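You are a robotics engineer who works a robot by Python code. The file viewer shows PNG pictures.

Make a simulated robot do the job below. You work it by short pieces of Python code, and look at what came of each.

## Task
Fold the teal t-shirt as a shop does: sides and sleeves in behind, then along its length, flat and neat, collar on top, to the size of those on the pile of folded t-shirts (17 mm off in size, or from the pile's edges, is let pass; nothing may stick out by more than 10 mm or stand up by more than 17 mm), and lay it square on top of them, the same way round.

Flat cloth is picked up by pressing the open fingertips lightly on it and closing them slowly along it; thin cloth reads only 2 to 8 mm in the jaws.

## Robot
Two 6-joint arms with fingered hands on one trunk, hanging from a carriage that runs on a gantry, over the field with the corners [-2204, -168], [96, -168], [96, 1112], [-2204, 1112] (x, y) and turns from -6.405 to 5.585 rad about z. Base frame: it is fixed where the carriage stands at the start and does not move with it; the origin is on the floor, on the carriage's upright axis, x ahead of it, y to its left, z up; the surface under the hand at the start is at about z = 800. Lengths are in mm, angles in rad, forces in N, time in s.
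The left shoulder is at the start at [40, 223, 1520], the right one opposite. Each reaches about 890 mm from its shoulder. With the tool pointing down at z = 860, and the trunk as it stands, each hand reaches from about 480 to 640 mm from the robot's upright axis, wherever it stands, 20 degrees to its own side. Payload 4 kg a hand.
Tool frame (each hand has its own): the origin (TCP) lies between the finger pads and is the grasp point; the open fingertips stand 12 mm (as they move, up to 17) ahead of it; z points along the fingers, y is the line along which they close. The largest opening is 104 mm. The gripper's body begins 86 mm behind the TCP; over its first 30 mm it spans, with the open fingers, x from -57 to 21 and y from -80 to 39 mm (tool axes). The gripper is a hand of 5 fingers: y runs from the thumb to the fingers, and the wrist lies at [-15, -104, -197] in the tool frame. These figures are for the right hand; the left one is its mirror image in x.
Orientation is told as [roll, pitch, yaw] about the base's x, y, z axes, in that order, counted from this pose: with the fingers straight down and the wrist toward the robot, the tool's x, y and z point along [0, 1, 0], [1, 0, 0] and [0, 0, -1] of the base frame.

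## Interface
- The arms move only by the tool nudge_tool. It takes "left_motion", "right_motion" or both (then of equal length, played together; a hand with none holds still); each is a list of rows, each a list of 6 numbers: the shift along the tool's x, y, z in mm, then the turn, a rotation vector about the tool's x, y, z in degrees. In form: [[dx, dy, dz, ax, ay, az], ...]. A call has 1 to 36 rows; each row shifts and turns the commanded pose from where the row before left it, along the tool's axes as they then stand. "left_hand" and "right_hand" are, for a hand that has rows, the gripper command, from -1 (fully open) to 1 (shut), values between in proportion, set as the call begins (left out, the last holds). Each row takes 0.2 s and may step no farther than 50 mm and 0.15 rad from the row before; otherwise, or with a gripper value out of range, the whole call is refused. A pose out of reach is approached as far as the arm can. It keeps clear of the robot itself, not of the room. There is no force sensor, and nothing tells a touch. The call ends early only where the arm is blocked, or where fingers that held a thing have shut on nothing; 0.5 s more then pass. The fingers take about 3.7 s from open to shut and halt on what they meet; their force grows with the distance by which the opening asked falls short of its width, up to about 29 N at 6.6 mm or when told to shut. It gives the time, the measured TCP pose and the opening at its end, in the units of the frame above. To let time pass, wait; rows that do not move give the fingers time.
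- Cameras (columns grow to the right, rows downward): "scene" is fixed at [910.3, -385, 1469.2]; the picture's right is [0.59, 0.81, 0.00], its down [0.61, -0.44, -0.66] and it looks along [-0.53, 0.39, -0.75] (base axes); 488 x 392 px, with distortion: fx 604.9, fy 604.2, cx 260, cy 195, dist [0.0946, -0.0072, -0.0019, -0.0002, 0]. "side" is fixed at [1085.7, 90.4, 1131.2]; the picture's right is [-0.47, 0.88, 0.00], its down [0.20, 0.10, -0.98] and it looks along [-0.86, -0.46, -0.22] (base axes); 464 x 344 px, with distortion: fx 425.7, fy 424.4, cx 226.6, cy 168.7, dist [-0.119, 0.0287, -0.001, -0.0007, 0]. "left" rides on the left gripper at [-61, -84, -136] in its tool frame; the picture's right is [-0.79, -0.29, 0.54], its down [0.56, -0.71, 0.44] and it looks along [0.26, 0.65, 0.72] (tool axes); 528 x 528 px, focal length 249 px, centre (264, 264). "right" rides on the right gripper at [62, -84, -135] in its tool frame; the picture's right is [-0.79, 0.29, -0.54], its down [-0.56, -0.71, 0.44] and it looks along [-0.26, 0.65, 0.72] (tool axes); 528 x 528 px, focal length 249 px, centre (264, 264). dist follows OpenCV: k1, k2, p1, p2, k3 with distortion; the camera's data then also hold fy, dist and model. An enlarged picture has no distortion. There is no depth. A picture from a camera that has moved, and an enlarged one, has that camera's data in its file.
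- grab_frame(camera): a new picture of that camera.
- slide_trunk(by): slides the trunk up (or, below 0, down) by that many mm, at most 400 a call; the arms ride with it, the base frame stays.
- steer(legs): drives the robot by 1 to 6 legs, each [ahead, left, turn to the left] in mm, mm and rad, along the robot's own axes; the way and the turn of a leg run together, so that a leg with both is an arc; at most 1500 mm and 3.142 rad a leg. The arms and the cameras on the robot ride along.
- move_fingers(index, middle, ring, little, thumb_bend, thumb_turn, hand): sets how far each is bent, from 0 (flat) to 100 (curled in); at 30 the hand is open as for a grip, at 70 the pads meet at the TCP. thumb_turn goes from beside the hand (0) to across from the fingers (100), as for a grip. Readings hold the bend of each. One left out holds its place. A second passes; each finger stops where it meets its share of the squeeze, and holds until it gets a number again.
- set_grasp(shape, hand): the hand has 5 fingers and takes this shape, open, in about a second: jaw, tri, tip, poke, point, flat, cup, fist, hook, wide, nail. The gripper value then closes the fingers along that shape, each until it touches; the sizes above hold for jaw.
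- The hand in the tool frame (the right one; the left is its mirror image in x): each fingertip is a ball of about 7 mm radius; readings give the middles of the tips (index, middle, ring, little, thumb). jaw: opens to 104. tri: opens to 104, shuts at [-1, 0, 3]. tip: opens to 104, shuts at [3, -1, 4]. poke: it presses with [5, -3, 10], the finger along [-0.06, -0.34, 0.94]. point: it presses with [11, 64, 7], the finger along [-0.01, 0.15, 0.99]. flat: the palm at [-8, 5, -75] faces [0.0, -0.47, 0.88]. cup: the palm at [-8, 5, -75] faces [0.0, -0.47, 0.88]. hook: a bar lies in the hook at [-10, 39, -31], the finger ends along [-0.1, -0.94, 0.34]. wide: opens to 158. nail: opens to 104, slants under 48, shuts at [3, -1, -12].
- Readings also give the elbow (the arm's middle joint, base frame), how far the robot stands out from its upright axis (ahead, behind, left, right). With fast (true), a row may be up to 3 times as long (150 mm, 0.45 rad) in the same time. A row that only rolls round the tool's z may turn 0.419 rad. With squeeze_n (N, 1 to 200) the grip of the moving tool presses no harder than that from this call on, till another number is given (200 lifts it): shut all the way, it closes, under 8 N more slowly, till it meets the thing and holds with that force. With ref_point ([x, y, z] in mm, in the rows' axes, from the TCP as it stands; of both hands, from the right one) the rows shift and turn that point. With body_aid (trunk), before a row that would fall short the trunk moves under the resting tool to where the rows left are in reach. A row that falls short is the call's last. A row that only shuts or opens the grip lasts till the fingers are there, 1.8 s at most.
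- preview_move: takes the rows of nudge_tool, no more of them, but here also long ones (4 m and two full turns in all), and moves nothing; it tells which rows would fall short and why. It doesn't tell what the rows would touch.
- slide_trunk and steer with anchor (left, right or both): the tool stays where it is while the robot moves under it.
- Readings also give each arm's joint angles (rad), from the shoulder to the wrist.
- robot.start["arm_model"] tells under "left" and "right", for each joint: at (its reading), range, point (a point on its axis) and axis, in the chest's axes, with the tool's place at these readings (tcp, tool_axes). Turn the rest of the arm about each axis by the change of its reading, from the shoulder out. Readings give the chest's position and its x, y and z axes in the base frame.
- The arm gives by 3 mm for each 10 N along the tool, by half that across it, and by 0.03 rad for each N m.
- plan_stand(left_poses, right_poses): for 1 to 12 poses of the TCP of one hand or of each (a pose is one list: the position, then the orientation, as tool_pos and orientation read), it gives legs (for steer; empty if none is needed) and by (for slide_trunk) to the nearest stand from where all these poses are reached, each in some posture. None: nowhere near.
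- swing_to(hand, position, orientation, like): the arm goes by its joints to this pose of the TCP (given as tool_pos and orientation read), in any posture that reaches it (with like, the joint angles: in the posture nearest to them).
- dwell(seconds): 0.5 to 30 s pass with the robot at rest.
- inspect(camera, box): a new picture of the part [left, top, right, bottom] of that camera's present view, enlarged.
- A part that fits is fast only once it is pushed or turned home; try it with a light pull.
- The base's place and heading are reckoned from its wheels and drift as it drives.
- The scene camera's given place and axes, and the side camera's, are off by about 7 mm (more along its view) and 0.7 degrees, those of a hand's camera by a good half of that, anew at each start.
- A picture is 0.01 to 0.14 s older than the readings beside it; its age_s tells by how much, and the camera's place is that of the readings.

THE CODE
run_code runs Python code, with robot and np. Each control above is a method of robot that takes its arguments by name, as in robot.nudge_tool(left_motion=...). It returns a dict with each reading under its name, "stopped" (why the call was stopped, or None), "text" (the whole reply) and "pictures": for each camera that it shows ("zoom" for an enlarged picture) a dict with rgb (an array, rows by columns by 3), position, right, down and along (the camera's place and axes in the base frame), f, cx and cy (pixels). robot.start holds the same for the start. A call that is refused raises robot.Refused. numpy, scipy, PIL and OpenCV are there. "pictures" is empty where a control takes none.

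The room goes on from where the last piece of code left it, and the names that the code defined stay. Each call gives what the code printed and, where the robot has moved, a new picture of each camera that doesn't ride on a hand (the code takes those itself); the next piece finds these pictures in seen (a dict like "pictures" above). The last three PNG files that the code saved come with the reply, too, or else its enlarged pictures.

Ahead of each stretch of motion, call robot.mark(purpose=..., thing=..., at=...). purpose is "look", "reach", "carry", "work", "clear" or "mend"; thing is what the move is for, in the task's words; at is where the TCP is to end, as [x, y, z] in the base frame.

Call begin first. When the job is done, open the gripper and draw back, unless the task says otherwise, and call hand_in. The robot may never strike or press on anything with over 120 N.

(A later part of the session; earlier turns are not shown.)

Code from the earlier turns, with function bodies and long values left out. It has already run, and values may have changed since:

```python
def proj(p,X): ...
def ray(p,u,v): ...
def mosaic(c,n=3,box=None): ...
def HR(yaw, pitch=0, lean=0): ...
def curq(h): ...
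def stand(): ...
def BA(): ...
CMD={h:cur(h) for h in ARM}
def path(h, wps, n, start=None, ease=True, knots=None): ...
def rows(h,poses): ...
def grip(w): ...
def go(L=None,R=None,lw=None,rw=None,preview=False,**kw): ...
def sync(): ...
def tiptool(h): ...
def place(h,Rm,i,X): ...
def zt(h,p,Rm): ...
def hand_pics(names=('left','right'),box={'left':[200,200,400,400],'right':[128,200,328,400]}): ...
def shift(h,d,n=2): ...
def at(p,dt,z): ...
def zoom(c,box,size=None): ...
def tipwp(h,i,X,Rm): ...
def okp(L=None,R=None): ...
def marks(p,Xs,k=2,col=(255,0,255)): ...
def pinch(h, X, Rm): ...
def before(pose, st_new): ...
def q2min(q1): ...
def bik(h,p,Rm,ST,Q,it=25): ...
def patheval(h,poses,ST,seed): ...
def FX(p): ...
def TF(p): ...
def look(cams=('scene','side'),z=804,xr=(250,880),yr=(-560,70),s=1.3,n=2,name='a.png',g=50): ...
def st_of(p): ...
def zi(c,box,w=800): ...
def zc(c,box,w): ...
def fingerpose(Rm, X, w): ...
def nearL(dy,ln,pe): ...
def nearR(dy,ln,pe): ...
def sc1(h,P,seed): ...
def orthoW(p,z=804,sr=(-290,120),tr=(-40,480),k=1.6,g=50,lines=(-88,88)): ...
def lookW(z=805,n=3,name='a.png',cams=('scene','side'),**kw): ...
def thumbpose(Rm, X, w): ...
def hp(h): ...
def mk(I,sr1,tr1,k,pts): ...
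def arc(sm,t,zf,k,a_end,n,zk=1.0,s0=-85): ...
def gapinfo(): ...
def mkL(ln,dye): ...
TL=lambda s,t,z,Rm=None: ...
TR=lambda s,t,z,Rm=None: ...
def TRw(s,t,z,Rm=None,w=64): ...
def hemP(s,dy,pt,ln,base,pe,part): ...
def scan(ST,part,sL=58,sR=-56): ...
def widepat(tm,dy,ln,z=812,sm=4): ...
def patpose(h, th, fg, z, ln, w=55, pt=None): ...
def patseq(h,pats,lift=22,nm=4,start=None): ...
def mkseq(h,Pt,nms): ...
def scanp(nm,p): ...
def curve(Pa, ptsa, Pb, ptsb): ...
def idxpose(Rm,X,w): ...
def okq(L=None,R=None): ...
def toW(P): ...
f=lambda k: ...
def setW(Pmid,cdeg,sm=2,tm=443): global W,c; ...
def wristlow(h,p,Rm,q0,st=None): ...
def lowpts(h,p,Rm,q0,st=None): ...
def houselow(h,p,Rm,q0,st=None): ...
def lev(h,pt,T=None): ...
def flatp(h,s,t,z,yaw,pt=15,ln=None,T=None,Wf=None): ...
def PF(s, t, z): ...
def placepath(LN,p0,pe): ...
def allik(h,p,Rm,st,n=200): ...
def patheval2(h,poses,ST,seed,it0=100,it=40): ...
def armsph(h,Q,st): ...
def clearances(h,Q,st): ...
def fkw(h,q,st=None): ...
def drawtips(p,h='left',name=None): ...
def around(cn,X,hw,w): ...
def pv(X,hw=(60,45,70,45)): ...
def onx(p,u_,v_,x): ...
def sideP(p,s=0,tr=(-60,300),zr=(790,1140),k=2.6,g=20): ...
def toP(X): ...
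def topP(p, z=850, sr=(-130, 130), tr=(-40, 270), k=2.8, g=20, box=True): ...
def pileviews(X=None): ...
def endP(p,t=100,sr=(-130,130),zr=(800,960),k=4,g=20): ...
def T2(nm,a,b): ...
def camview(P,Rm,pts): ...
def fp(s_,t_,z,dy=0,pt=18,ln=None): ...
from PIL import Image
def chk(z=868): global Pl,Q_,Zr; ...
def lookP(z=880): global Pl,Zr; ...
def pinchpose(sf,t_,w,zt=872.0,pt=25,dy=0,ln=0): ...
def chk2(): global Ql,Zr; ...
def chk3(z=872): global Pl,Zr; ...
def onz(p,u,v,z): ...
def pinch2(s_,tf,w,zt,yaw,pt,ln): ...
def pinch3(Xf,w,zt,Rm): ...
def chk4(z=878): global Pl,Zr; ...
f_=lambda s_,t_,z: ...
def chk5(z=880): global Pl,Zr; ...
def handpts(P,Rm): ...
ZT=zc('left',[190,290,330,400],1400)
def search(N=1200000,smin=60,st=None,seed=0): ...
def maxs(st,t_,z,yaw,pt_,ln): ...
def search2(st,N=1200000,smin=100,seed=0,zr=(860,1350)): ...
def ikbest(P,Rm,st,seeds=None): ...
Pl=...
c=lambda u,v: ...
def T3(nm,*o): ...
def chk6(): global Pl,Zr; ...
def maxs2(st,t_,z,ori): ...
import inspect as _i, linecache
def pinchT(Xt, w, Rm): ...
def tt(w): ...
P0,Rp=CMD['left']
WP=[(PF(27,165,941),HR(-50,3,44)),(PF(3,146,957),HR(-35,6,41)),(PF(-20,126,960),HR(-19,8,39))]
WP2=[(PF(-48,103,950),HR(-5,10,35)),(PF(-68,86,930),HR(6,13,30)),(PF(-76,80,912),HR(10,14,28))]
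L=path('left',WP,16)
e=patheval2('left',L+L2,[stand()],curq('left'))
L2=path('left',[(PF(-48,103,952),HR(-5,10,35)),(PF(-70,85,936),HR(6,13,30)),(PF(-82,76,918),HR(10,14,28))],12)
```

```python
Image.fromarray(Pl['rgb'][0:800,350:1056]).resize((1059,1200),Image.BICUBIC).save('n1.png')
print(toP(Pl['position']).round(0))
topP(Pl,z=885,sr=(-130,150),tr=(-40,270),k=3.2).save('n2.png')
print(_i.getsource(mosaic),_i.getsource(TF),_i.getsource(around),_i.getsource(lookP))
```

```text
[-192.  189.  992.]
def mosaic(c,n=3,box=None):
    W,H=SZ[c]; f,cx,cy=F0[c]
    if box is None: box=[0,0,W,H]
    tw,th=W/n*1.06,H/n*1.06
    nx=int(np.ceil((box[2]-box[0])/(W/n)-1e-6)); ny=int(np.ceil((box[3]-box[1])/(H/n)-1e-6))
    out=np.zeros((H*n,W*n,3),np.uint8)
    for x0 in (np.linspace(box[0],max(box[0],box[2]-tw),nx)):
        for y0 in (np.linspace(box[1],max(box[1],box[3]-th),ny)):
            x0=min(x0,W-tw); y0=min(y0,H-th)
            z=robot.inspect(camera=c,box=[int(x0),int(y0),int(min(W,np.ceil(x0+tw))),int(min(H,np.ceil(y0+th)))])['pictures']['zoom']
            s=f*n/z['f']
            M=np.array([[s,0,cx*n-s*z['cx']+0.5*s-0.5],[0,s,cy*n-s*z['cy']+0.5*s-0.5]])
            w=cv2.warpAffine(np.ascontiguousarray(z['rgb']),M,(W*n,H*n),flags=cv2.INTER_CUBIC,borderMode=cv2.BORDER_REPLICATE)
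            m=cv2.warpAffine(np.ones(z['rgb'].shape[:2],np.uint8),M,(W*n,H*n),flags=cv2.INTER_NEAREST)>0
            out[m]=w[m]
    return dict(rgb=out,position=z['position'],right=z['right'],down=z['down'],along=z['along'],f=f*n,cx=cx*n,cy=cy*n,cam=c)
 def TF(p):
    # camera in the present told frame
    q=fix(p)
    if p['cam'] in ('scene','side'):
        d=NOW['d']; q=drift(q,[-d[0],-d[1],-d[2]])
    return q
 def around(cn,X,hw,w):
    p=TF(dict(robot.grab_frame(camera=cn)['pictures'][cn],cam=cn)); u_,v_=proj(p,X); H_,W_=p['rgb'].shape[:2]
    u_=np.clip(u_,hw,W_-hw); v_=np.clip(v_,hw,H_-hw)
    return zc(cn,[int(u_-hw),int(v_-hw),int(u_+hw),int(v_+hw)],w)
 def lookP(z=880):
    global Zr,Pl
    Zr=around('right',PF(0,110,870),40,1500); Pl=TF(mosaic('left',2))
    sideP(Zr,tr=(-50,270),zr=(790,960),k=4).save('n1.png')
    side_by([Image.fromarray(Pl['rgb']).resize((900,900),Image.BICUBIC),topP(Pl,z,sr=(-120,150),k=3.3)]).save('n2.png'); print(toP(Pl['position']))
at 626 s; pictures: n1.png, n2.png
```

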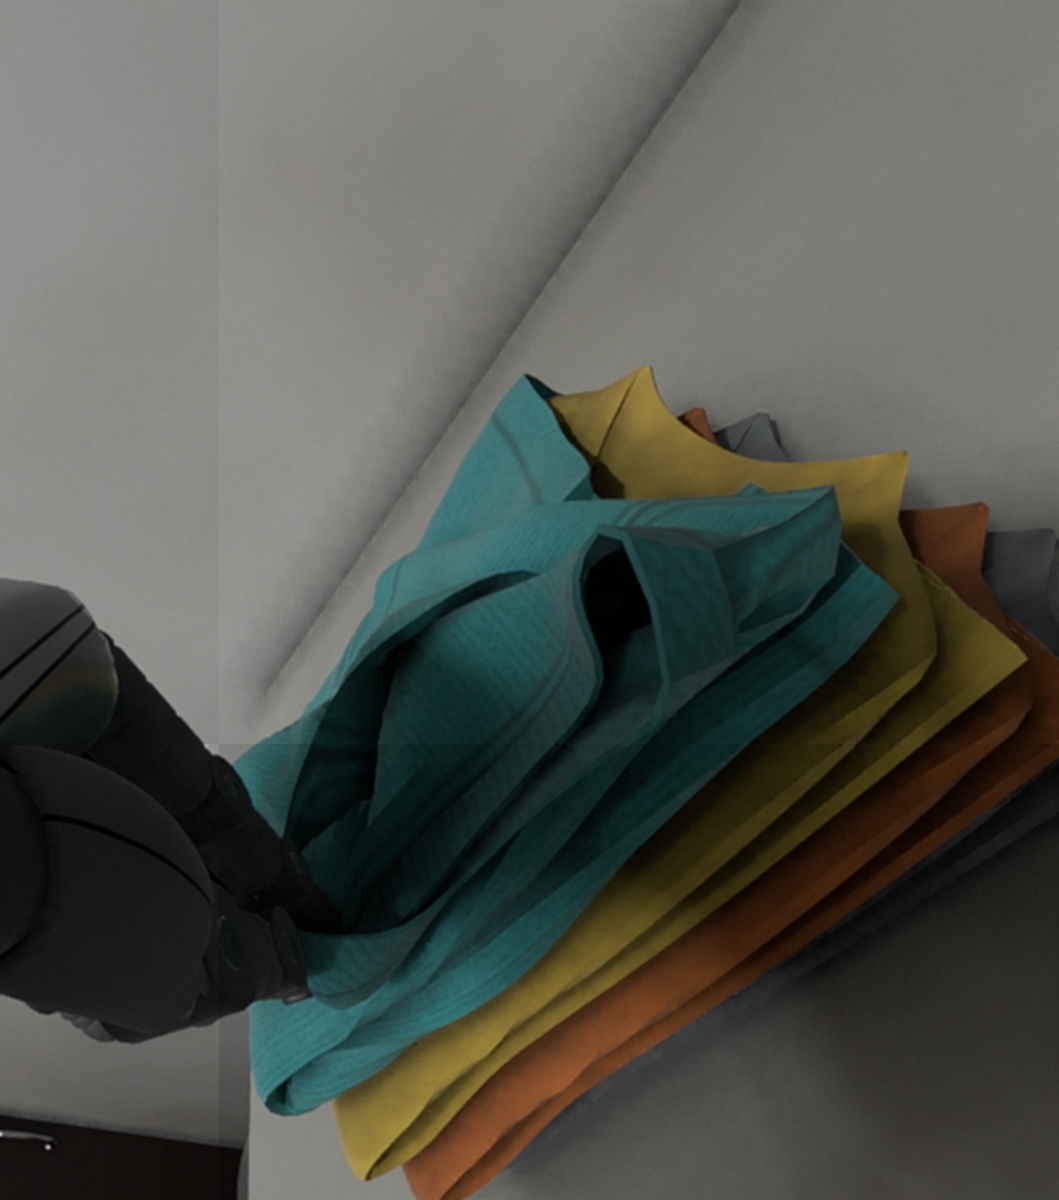

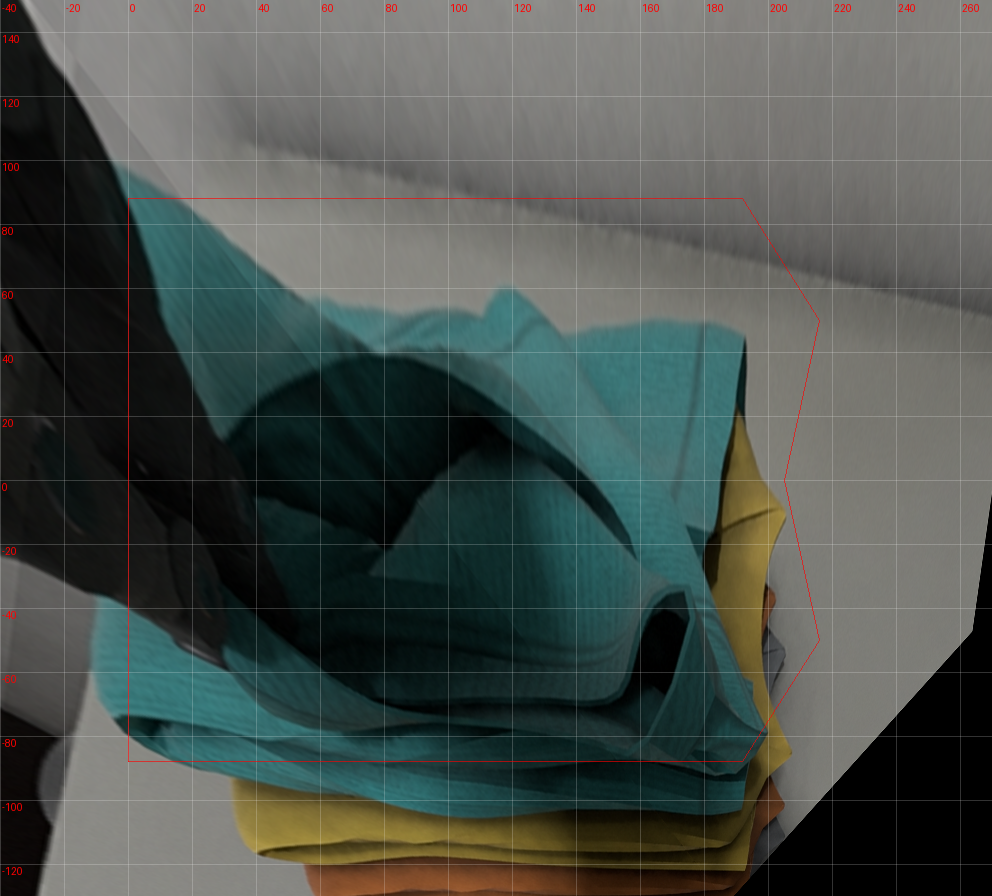

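```python
P0,Rp=CMD['left']; yv=Rp[:,1]
Lo=[(P0-yv*d_+[0,0,dz],Rp) for d_,dz in ((1.5,0),(4,0.5),(7,1),(9,2),(9,4))]
H=(PF(50,118,975),HR(-10,22,-3))
L=path('left',[(Lo[-1][0]+[0,0,32],HR(10,15,28)),(PF(-30,95,985),HR(3,19,20)),H],20,start=Lo[-1])
e=patheval2('left',Lo+L,[stand()],curq('left')); print(e['score'],e['marg'],e['sv'],e['dq'],e['Q'][-1].round(2)); print(toP(handpts(*H)[-3:]).round(0))
if okp(Lo+L):
    robot.mark(purpose='mend',thing='far side panel of the teal t-shirt',at=list(map(float,H[0])))
    r=go(Lo+L,lw=28); lookP(872)
```

```text
[-1.] [0.226] [3.399] [0.338] [[-0.11  1.39  1.15  0.74 -0.68  1.04]]
[[ -91.  118. 1072.]
 [ -98.   30. 1118.]
 [ -17.   76. 1061.]]
left hand would fall short: row 10, 11, 12, 15, 16, 17, 18, 19, 20, 21, 22, 23, 24, 25 (row 10: the arm can't take that pose from this posture; short by 5.0 mm and 0.017 rad; the last pose is in reach with the trunk moved by 50.0 mm; with body_aid the robot looks for a place from which the rows are in reach)
left fingertips at the last pose, as now bent (base frame): [[1098.0, -261.0, 972.0], [1096.0, -244.0, 970.0], [1099.0, -229.0, 972.0], [1099.0, -211.0, 984.0], [1092.0, -252.0, 970.0]]
at 626 s; pictures: scene, side
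```

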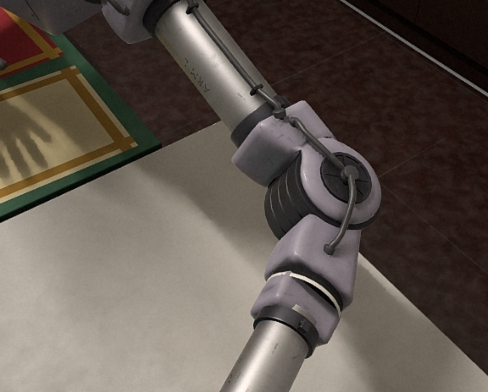

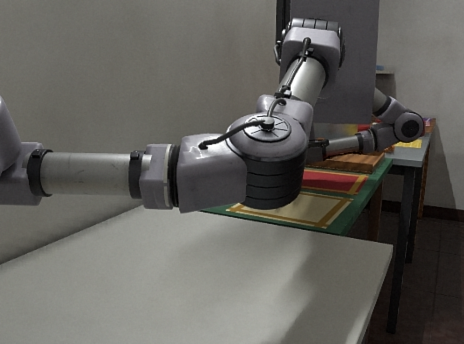

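```python
s0=stand(); res=[]
for X in ((60,120,950),(70,120,955),(75,125,970),(85,125,985),(60,140,965),(70,140,985)):
    for ori in ((-15,25,0),(-5,22,0),(-15,18,8),(0,20,8),(-10,15,0),(5,15,0)):
        H=(PF(*X),HR(*ori))
        L=path('left',[(Lo[-1][0]+[0,0,28],HR(9,11,35)),(PF(-20,100,965),HR(0,14,30)),H],20,start=Lo[-1])
        e=patheval2('left',L,[s0],curq('left'),it0=40,it=20)
        res.append((round(float(e['score'][0]),2),X,ori,toP(handpts(*H)[-3]).round(0).tolist(),e['Q'][-1,0].round(2).tolist()))
for x in sorted(res,reverse=True)[:24]: print(x)
```

```text
(0.96, (60, 140, 965), (0, 20, 8), [-76.0, 192.0, 1055.0], [0.73, 1.04, 0.66, -0.0, -0.93, 0.71])
(0.96, (60, 120, 950), (0, 20, 8), [-76.0, 172.0, 1040.0], [0.52, 1.11, 0.78, 0.13, -0.94, 0.81])
(0.9, (70, 120, 955), (0, 20, 8), [-66.0, 172.0, 1045.0], [0.66, 1.08, 0.66, 0.06, -0.89, 0.72])
(0.89, (60, 140, 965), (-5, 22, 0), [-81.0, 160.0, 1060.0], [0.34, 1.21, 0.89, 0.39, -0.8, 0.84])
(0.86, (70, 140, 985), (-5, 22, 0), [-71.0, 160.0, 1080.0], [0.53, 1.18, 0.8, 0.35, -0.82, 0.7])
(0.86, (60, 140, 965), (-15, 18, 8), [-82.0, 156.0, 1059.0], [0.54, 1.17, 0.79, 0.42, -0.85, 0.46])
(0.83, (60, 120, 950), (5, 15, 0), [-63.0, 166.0, 1060.0], [0.62, 1.12, 0.71, 0.23, -0.96, 0.78])
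(0.79, (75, 125, 970), (-5, 22, 0), [-66.0, 145.0, 1065.0], [0.4, 1.22, 0.81, 0.42, -0.77, 0.75])
(0.76, (75, 125, 970), (0, 20, 8), [-61.0, 177.0, 1060.0], [0.82, 1.05, 0.56, -0.02, -0.86, 0.65])
(0.75, (70, 120, 955), (-15, 18, 8), [-72.0, 136.0, 1049.0], [0.45, 1.2, 0.78, 0.49, -0.79, 0.46])
(0.74, (70, 140, 985), (0, 20, 8), [-66.0, 192.0, 1075.0], [0.92, 1.02, 0.52, -0.09, -0.88, 0.62])
(0.74, (70, 140, 985), (-15, 18, 8), [-72.0, 156.0, 1079.0], [0.75, 1.13, 0.67, 0.34, -0.85, 0.31])
(0.73, (85, 125, 985), (-5, 22, 0), [-56.0, 145.0, 1080.0], [0.62, 1.17, 0.69, 0.36, -0.77, 0.59])
(0.73, (70, 120, 955), (-5, 22, 0), [-71.0, 140.0, 1050.0], [0.23, 1.26, 0.87, 0.46, -0.73, 0.88])
(0.71, (75, 125, 970), (-15, 18, 8), [-67.0, 141.0, 1064.0], [0.64, 1.16, 0.69, 0.42, -0.81, 0.34])
(0.71, (60, 140, 965), (5, 15, 0), [-63.0, 186.0, 1075.0], [0.87, 1.05, 0.55, 0.07, -0.94, 0.68])
(0.71, (60, 140, 965), (-10, 15, 0), [-71.0, 152.0, 1075.0], [0.67, 1.16, 0.7, 0.48, -0.87, 0.42])
(0.71, (60, 120, 950), (-15, 18, 8), [-82.0, 136.0, 1044.0], [0.26, 1.26, 0.89, 0.55, -0.78, 0.62])
(0.66, (60, 120, 950), (-10, 15, 0), [-71.0, 132.0, 1060.0], [0.38, 1.25, 0.82, 0.65, -0.82, 0.57])
(0.62, (70, 120, 955), (5, 15, 0), [-53.0, 166.0, 1065.0], [0.82, 1.08, 0.54, 0.13, -0.9, 0.67])
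(0.6, (70, 120, 955), (-10, 15, 0), [-61.0, 132.0, 1065.0], [0.62, 1.18, 0.67, 0.55, -0.83, 0.4])
(0.54, (60, 120, 950), (-5, 22, 0), [-81.0, 140.0, 1045.0], [0.02, 1.33, 0.97, 0.5, -0.71, 1.06])
(0.45, (70, 140, 985), (-10, 15, 0), [-61.0, 152.0, 1095.0], [0.96, 1.11, 0.51, 0.34, -0.86, 0.25])
(0.44, (85, 125, 985), (-15, 25, 0), [-62.0, 118.0, 1073.0], [0.3, 1.3, 0.8, 0.7, -0.6, 0.54])
at 626 s; pictures: none, as the robot has not moved
```

```python
H=(PF(75,125,970),HR(-6,21,1))
L=path('left',[(Lo[-1][0]+[0,0,28],HR(9,11,35)),(PF(-20,100,965),HR(0,14,30)),H],22,start=Lo[-1])
if okp(Lo+L):
    robot.mark(purpose='mend',thing='far side panel of the teal t-shirt',at=list(map(float,H[0])))
    r=go(Lo+L,lw=28); lookP(872)
```

```text
t 632.0 stopped None base [96.5, -160.9, -1.291] chest [96.4, -164.3, 1170.6] hd -73.81
  left [1120.1, -255.4, 969.8] [  1.3 -20.9  -6. ] w 26.6 q [ 0.48  1.2   0.77  0.41 -0.79  0.67]
  right [90.8, -279.0, 861.1] [ 10.8 -35.9 -10.7] w 96.0 q [-1.06  0.24  2.46 -1.68  1.04  1.68]
   left meas-cmd [ 0.2  0.8 -0.2] [0.3 0.1 0.1] tips [[1140.3, -264.4, 973.2], [1142.0, -248.3, 972.9], [1141.7, -229.7, 977.8], [1100.5, -253.5, 959.4]]
[ -66.725  143.261 1069.877]
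at 632 s; pictures: scene, side, n1.png, n2.png
```

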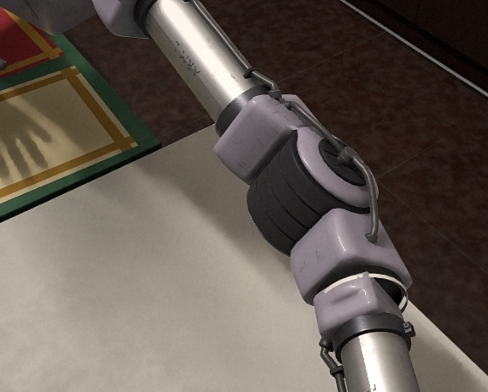

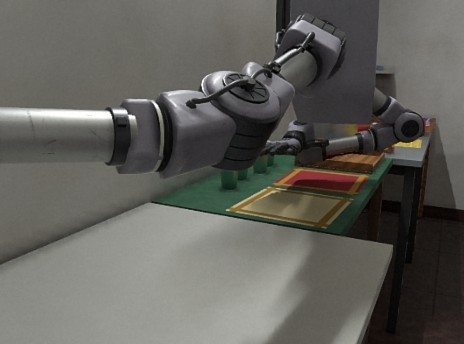

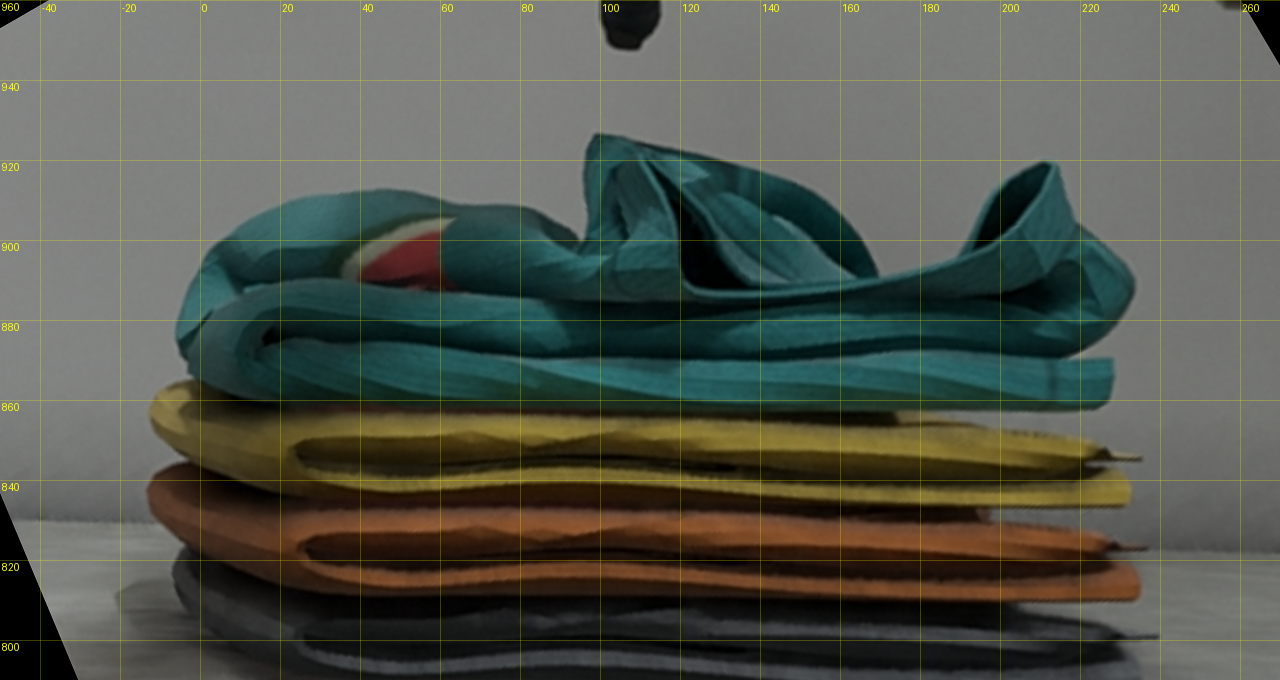

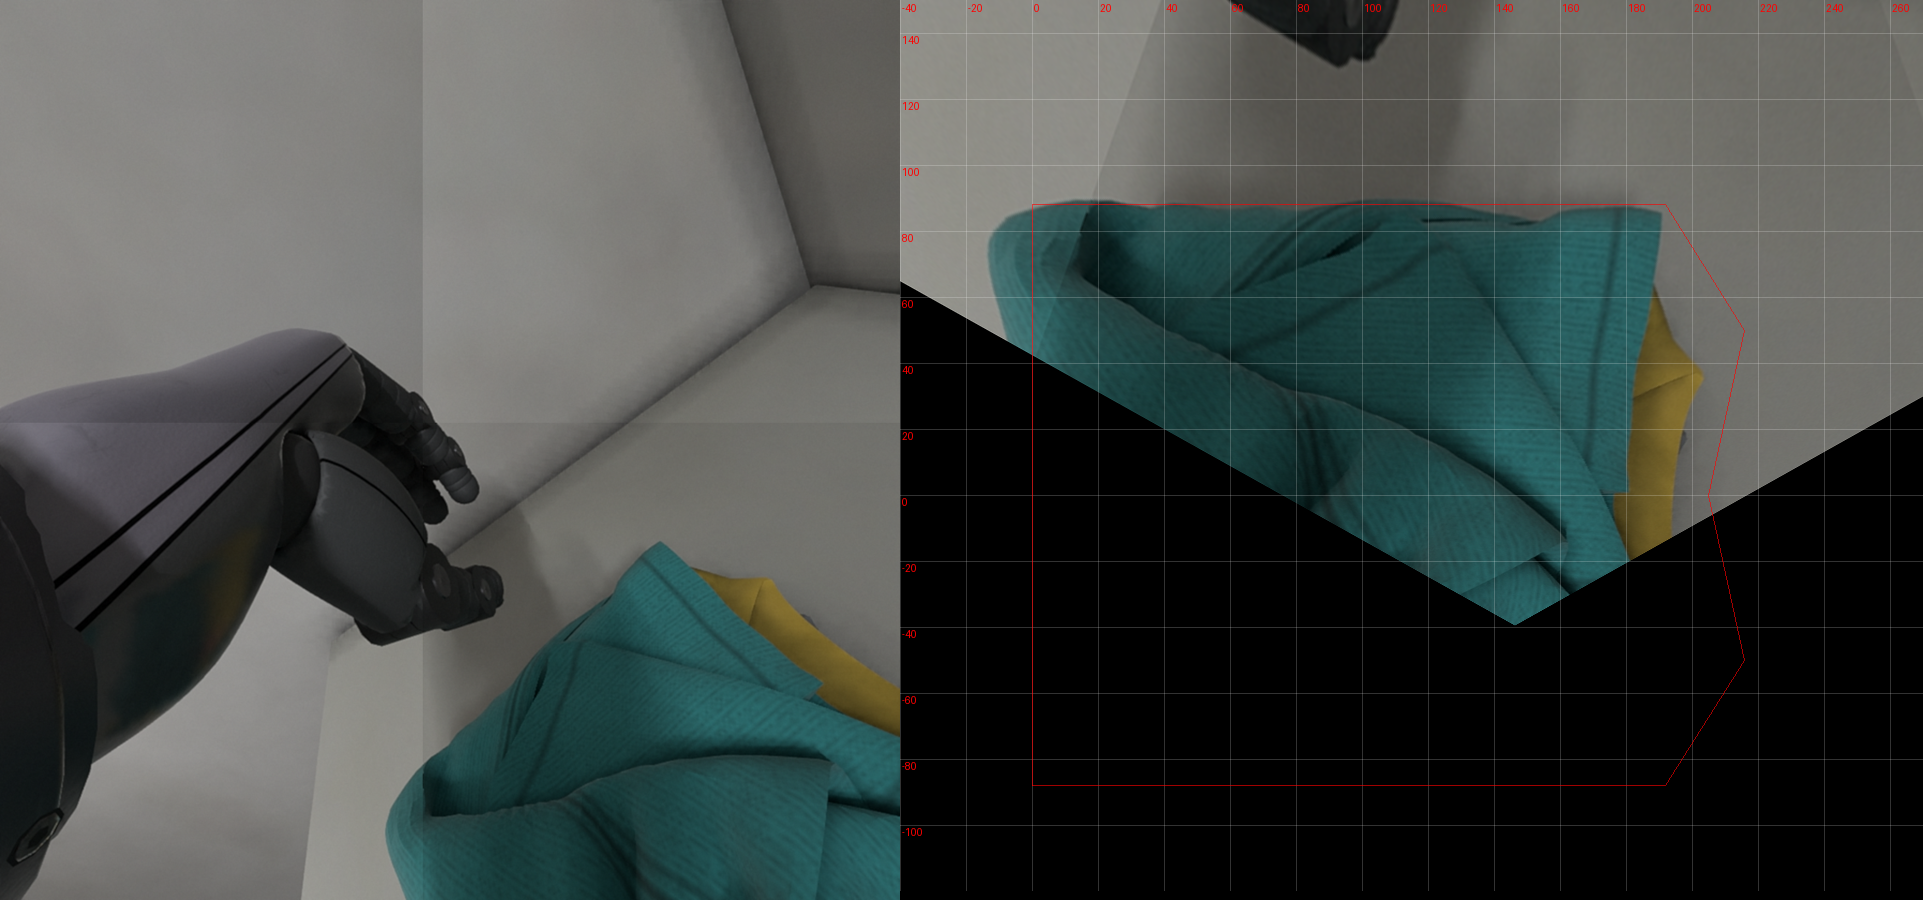

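```python
Za=around('left',PF(60,95,872),75,1400); Image.fromarray(Za['rgb']).save('n1.png')
Pa=Pl
topP(Za,z=872,sr=(-10,120),tr=(-20,200),k=6.5,g=10).save('n2.png')
Zb=around('left',PF(78,100,872),36,1300); Image.fromarray(Zb['rgb']).save('n3.png')
```

```text
at 632 s; pictures: n1.png, n2.png, n3.png
```

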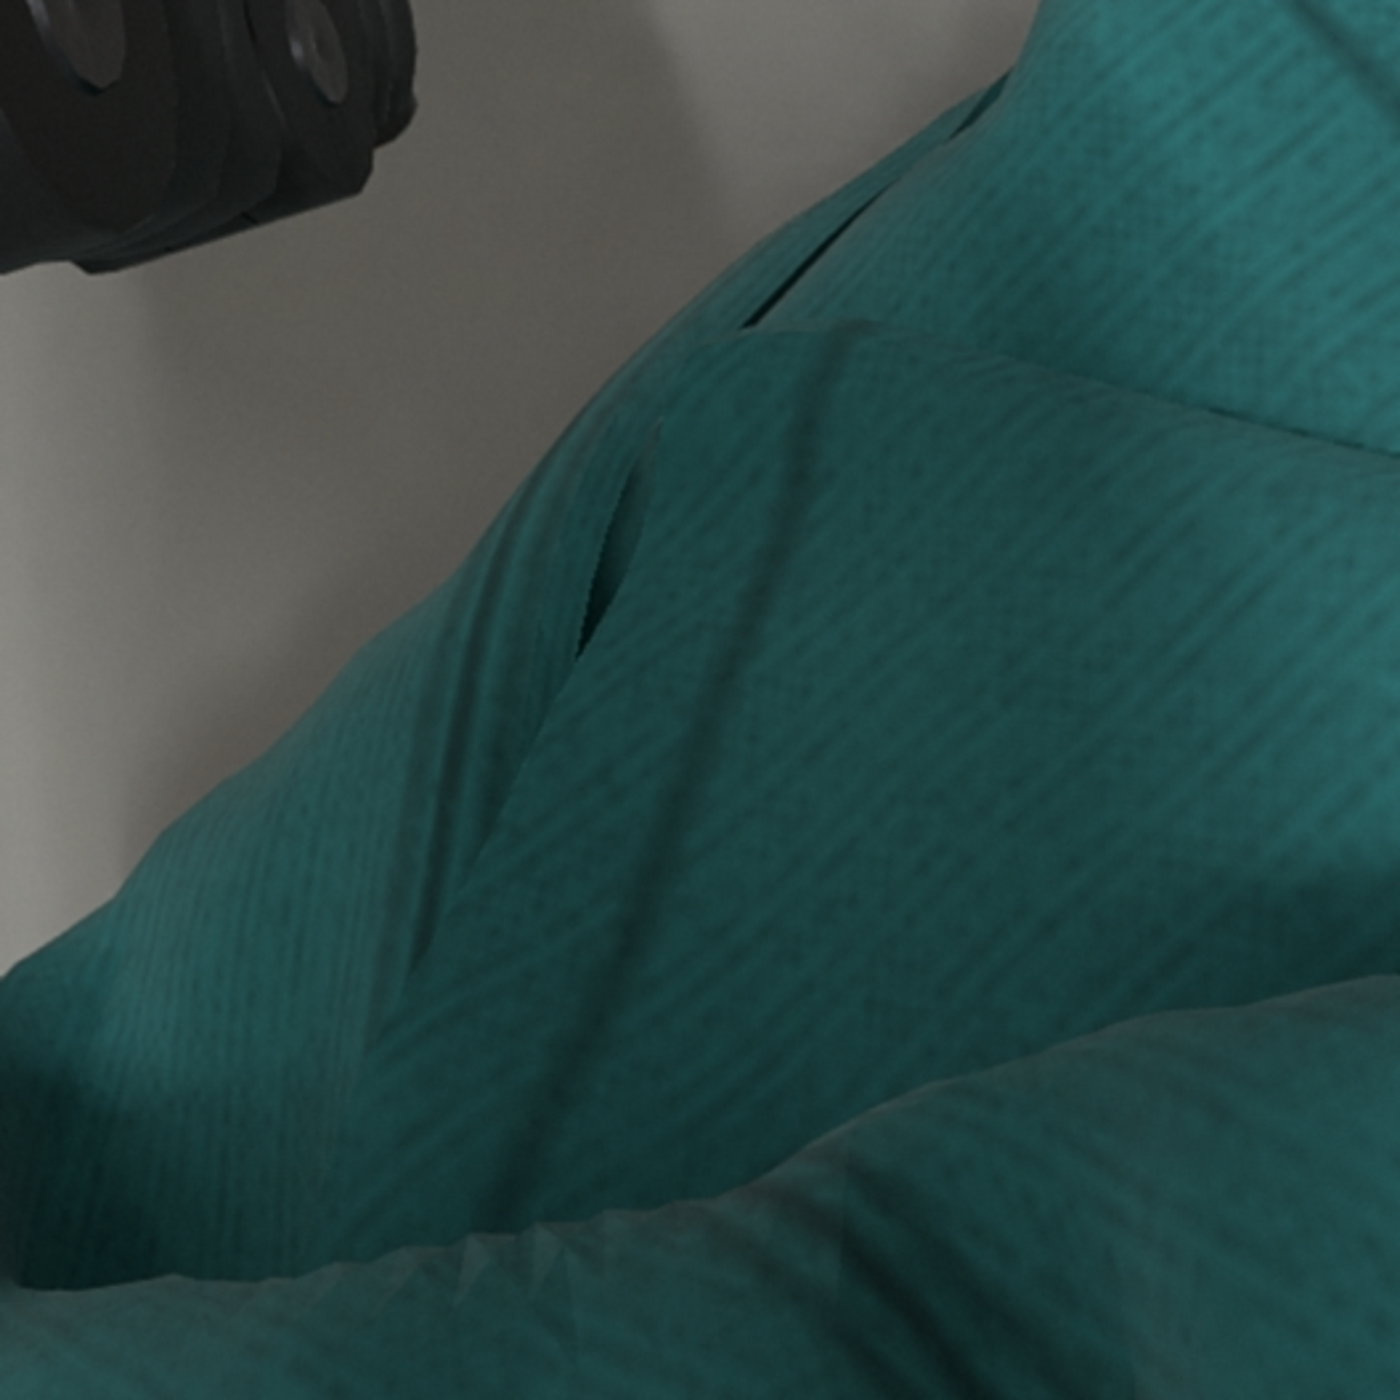

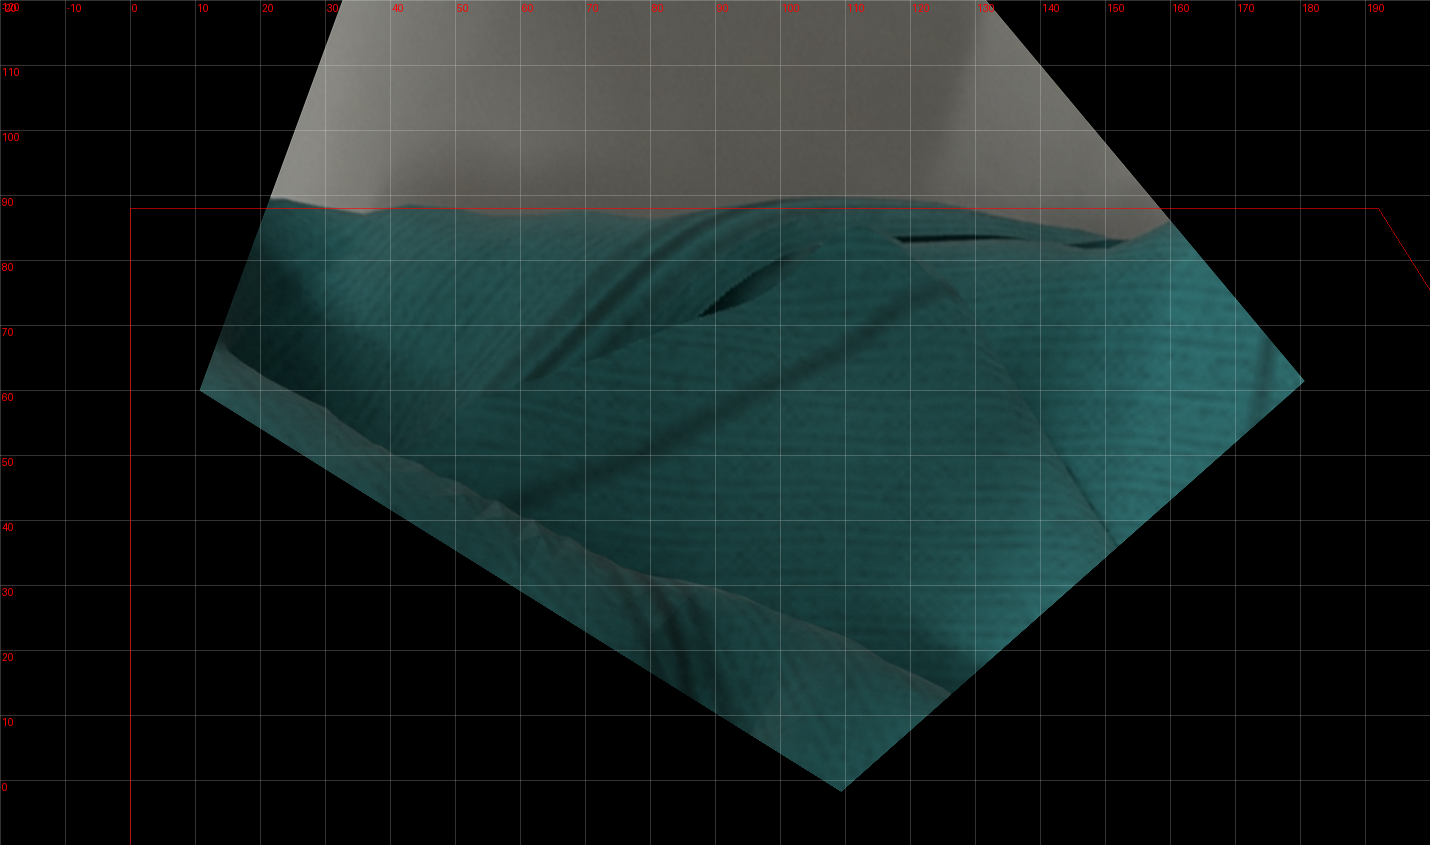

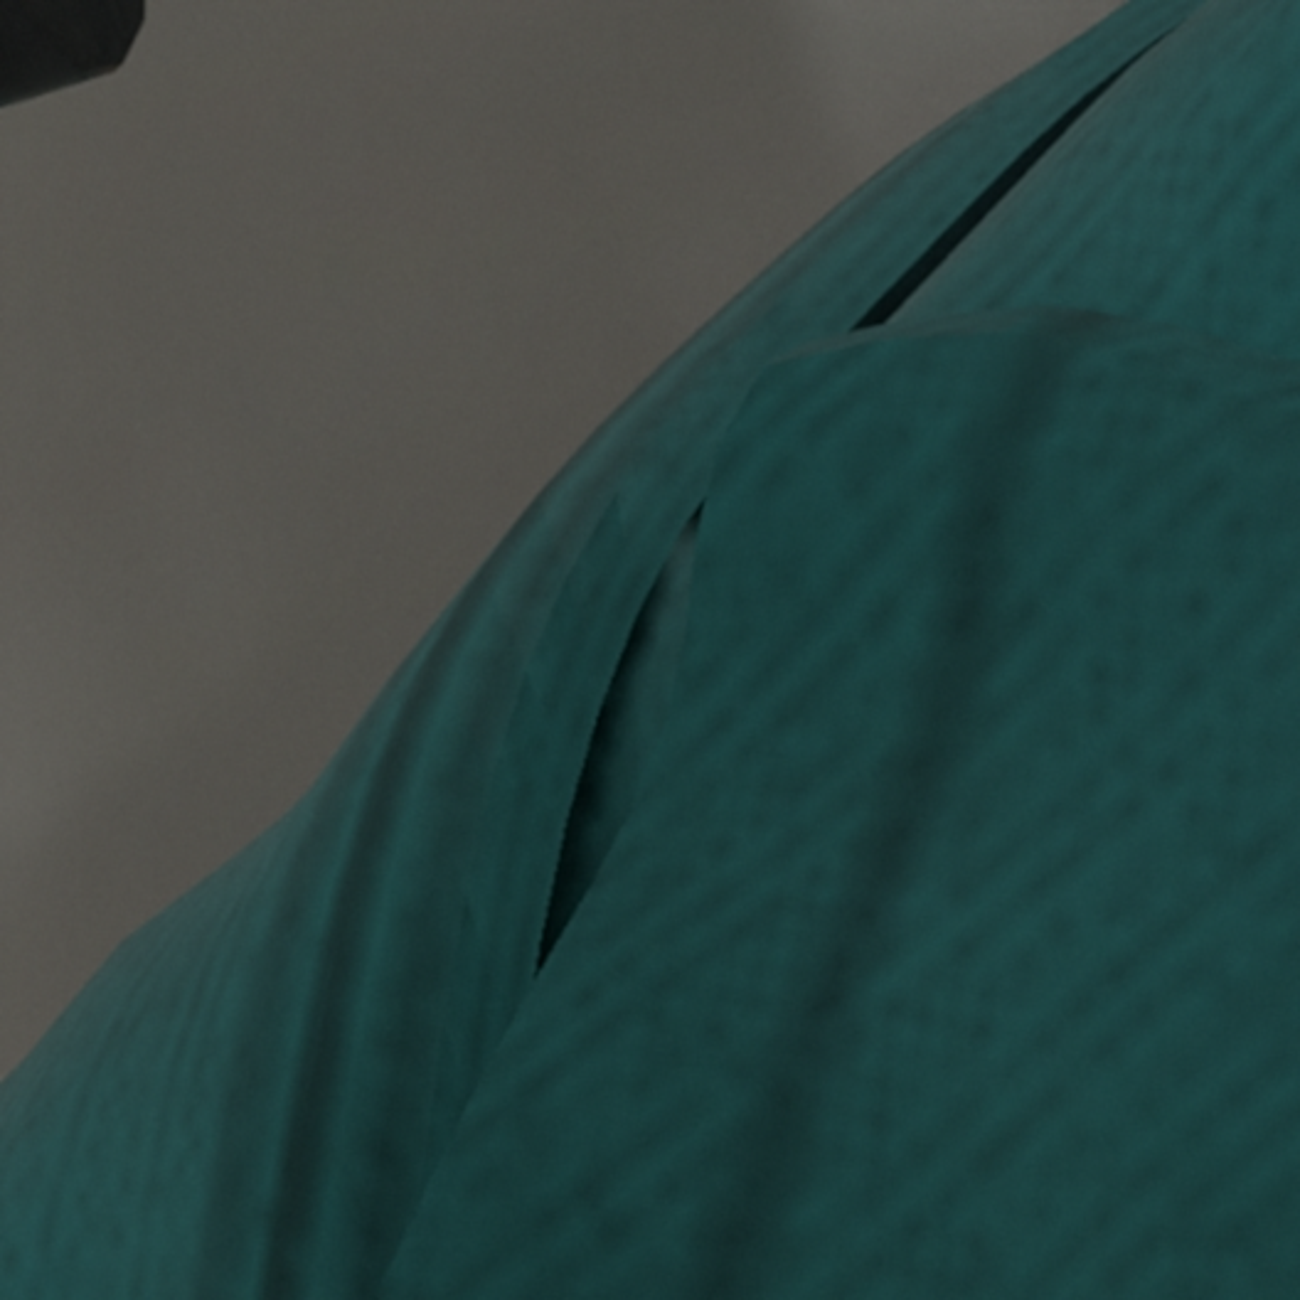

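```python
Zc=around('left',PF(10,175,872),40,1200); Image.fromarray(Zc['rgb']).save('n1.png')
Zd=around('left',PF(75,170,872),40,1200); Image.fromarray(Zd['rgb']).save('n2.png')
Ze=around('left',PF(50,40,880),60,1200); Image.fromarray(Ze['rgb']).save('n3.png')
```

```text
at 632 s; pictures: n1.png, n2.png, n3.png
```

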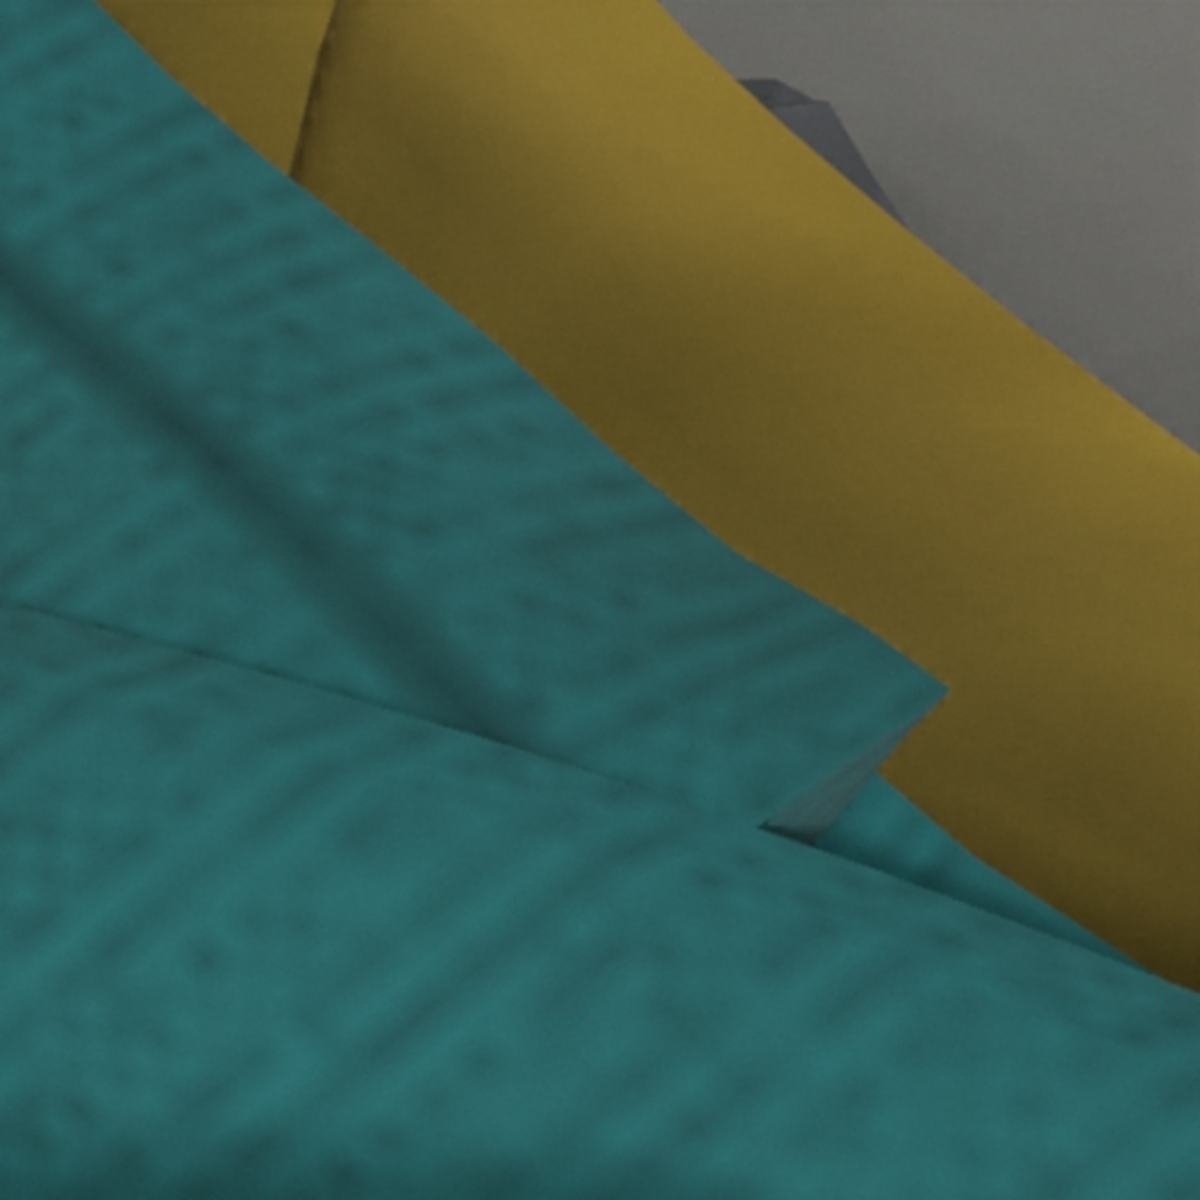

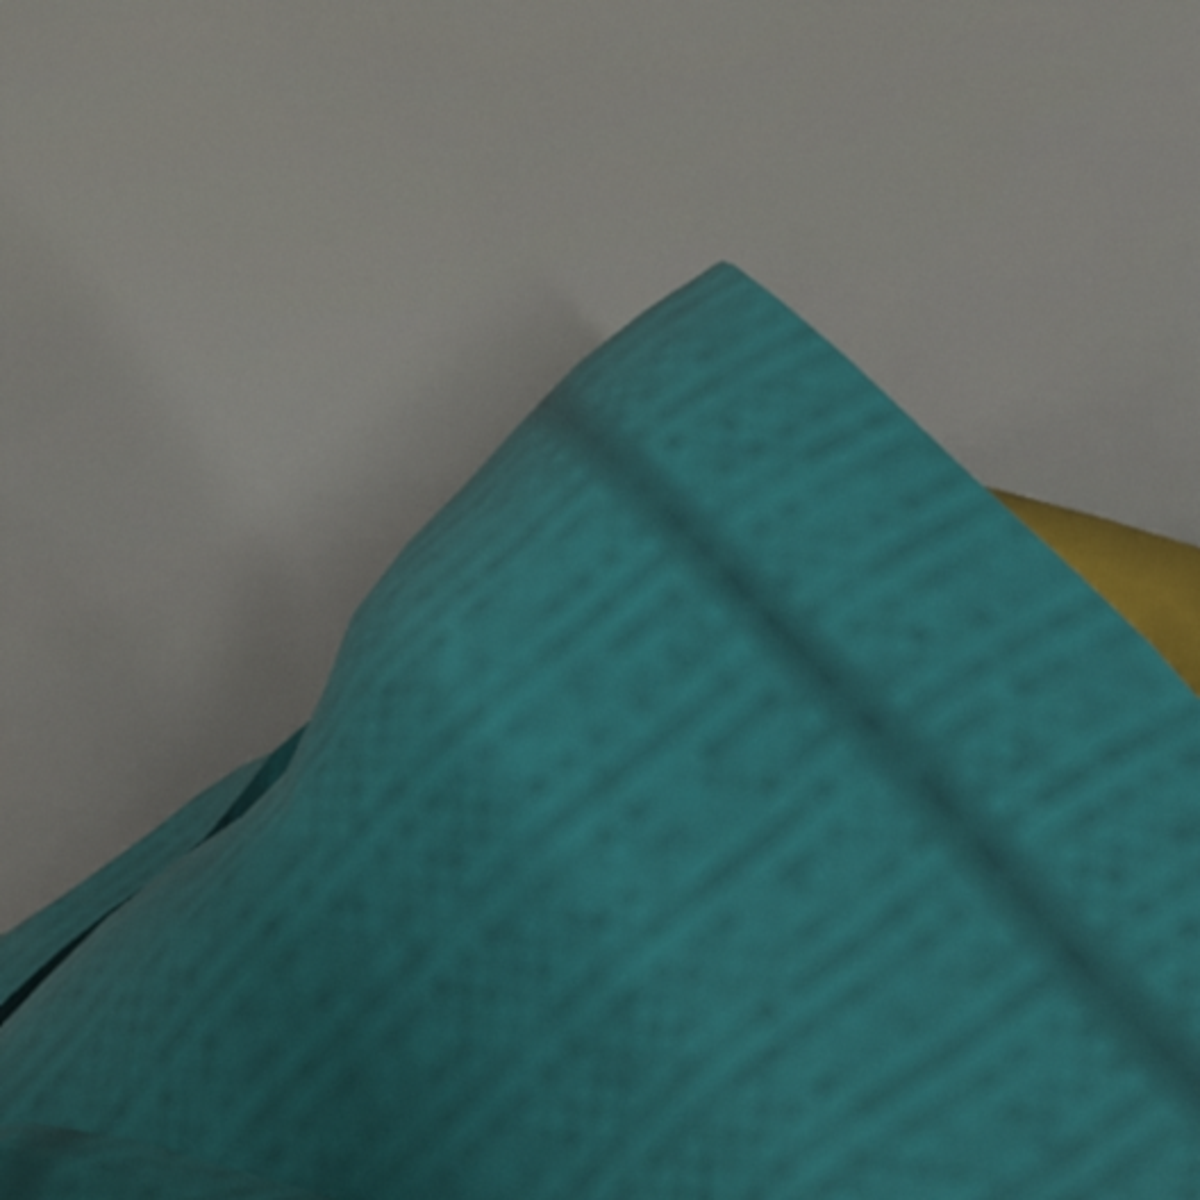

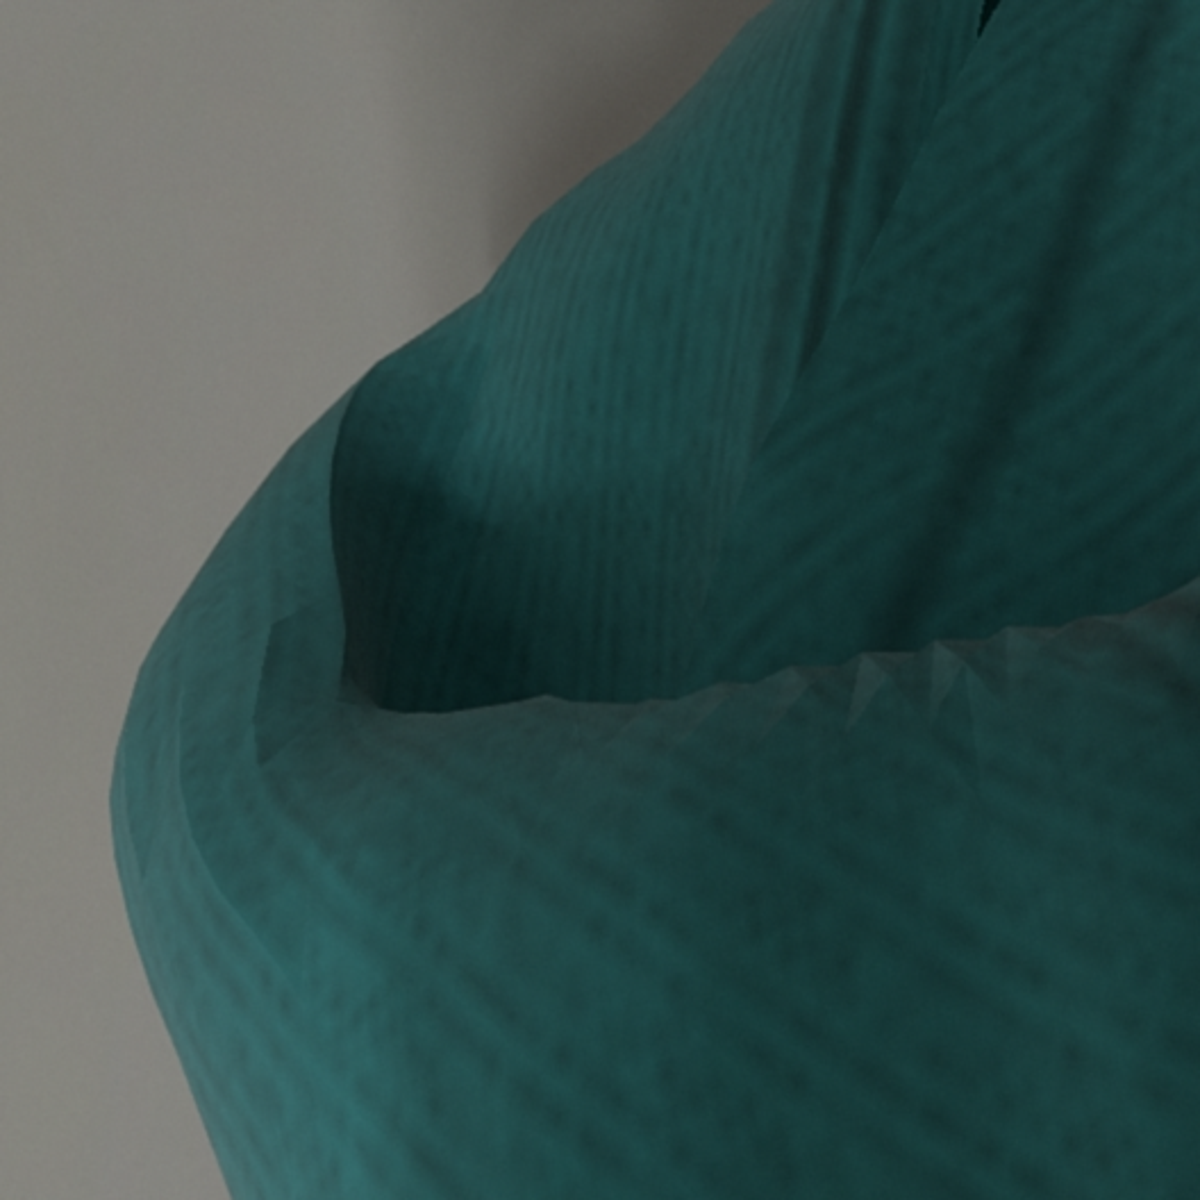

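```python
def curve3(p1,c1,p2,c2,zs=np.arange(830,895,0.5)):
    c2=np.array(c2,float); u=np.linspace(0,len(c2)-1,400); C=np.stack([np.interp(u,range(len(c2)),c2[:,k]) for k in (0,1)],1)
    for a in c1:
        d=ray(p1,*a); X=p1['position']+d[None]*((zs-p1['position'][2])/d[2])[:,None]
        uv=proj(p2,X); D_=np.linalg.norm(uv[:,None]-C[None],axis=-1).min(1); i=D_.argmin()
        print('   ',toP(X[i]).round(1),round(D_[i],1))
print('edge'); curve3(Zb,[(538,975),(560,850),(590,740),(630,640),(700,505),(850,330),(930,245),(1000,175),(1100,90)],ZT,[(640,660),(715,610),(760,588),(820,560),(900,527),(975,503)])
print('stitch in'); curve3(Zb,[(275,1250),(300,1050),(335,870),(385,750),(450,650)],ZT,[(620,625),(655,595),(700,562),(760,524),(820,492),(880,478)])
print('stitch out'); curve3(Zb,[(215,1250),(245,1050),(290,870),(350,745),(420,650)],ZT,[(590,620),(625,590),(680,555),(740,520),(800,490),(850,475)])
print([onz(Zb,*a,z).tolist() for a in [(538,975),(765,365)] for z in (870,875,880)])
```

```text
edge
    [ 71.1  87.3 872. ] 0.8
    [ 75.1  91.1 871.5] 1.4
    [ 78.5  95.1 871. ] 1.1
    [ 81.5  99.2 870. ] 0.6
    [ 86.  105.4 867.5] 0.9
    [ 92.4 115.8 860.5] 0.9
    [ 95.7 121.4 856.5] 1.1
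    [ 98.8 126.4 852.5] 0.3
    [102.8 133.2 846.5] 0.3
stitch in
    [ 66.3  72.  878. ] 15.7
    [ 72.8  77.2 877.5] 1.0
    [ 79.   82.5 876.5] 1.0
    [ 83.2  87.  874.5] 0.2
    [ 87.   91.6 871.5] 0.5
stitch out
    [ 68.3  69.4 878. ] 1.3
    [ 75.2  74.6 877. ] 0.5
    [ 81.   80.3 876. ] 1.3
    [ 85.1  85.4 874. ] 0.5
    [ 88.9  90.  870.5] 0.7
[[72.5, 86.7, 870.0], [69.0, 88.1, 875.0], [65.5, 89.5, 880.0], [87.1, 112.6, 870.0], [83.3, 113.4, 875.0], [79.4, 114.1, 880.0]]
at 632 s; pictures: none, as the robot has not moved
```

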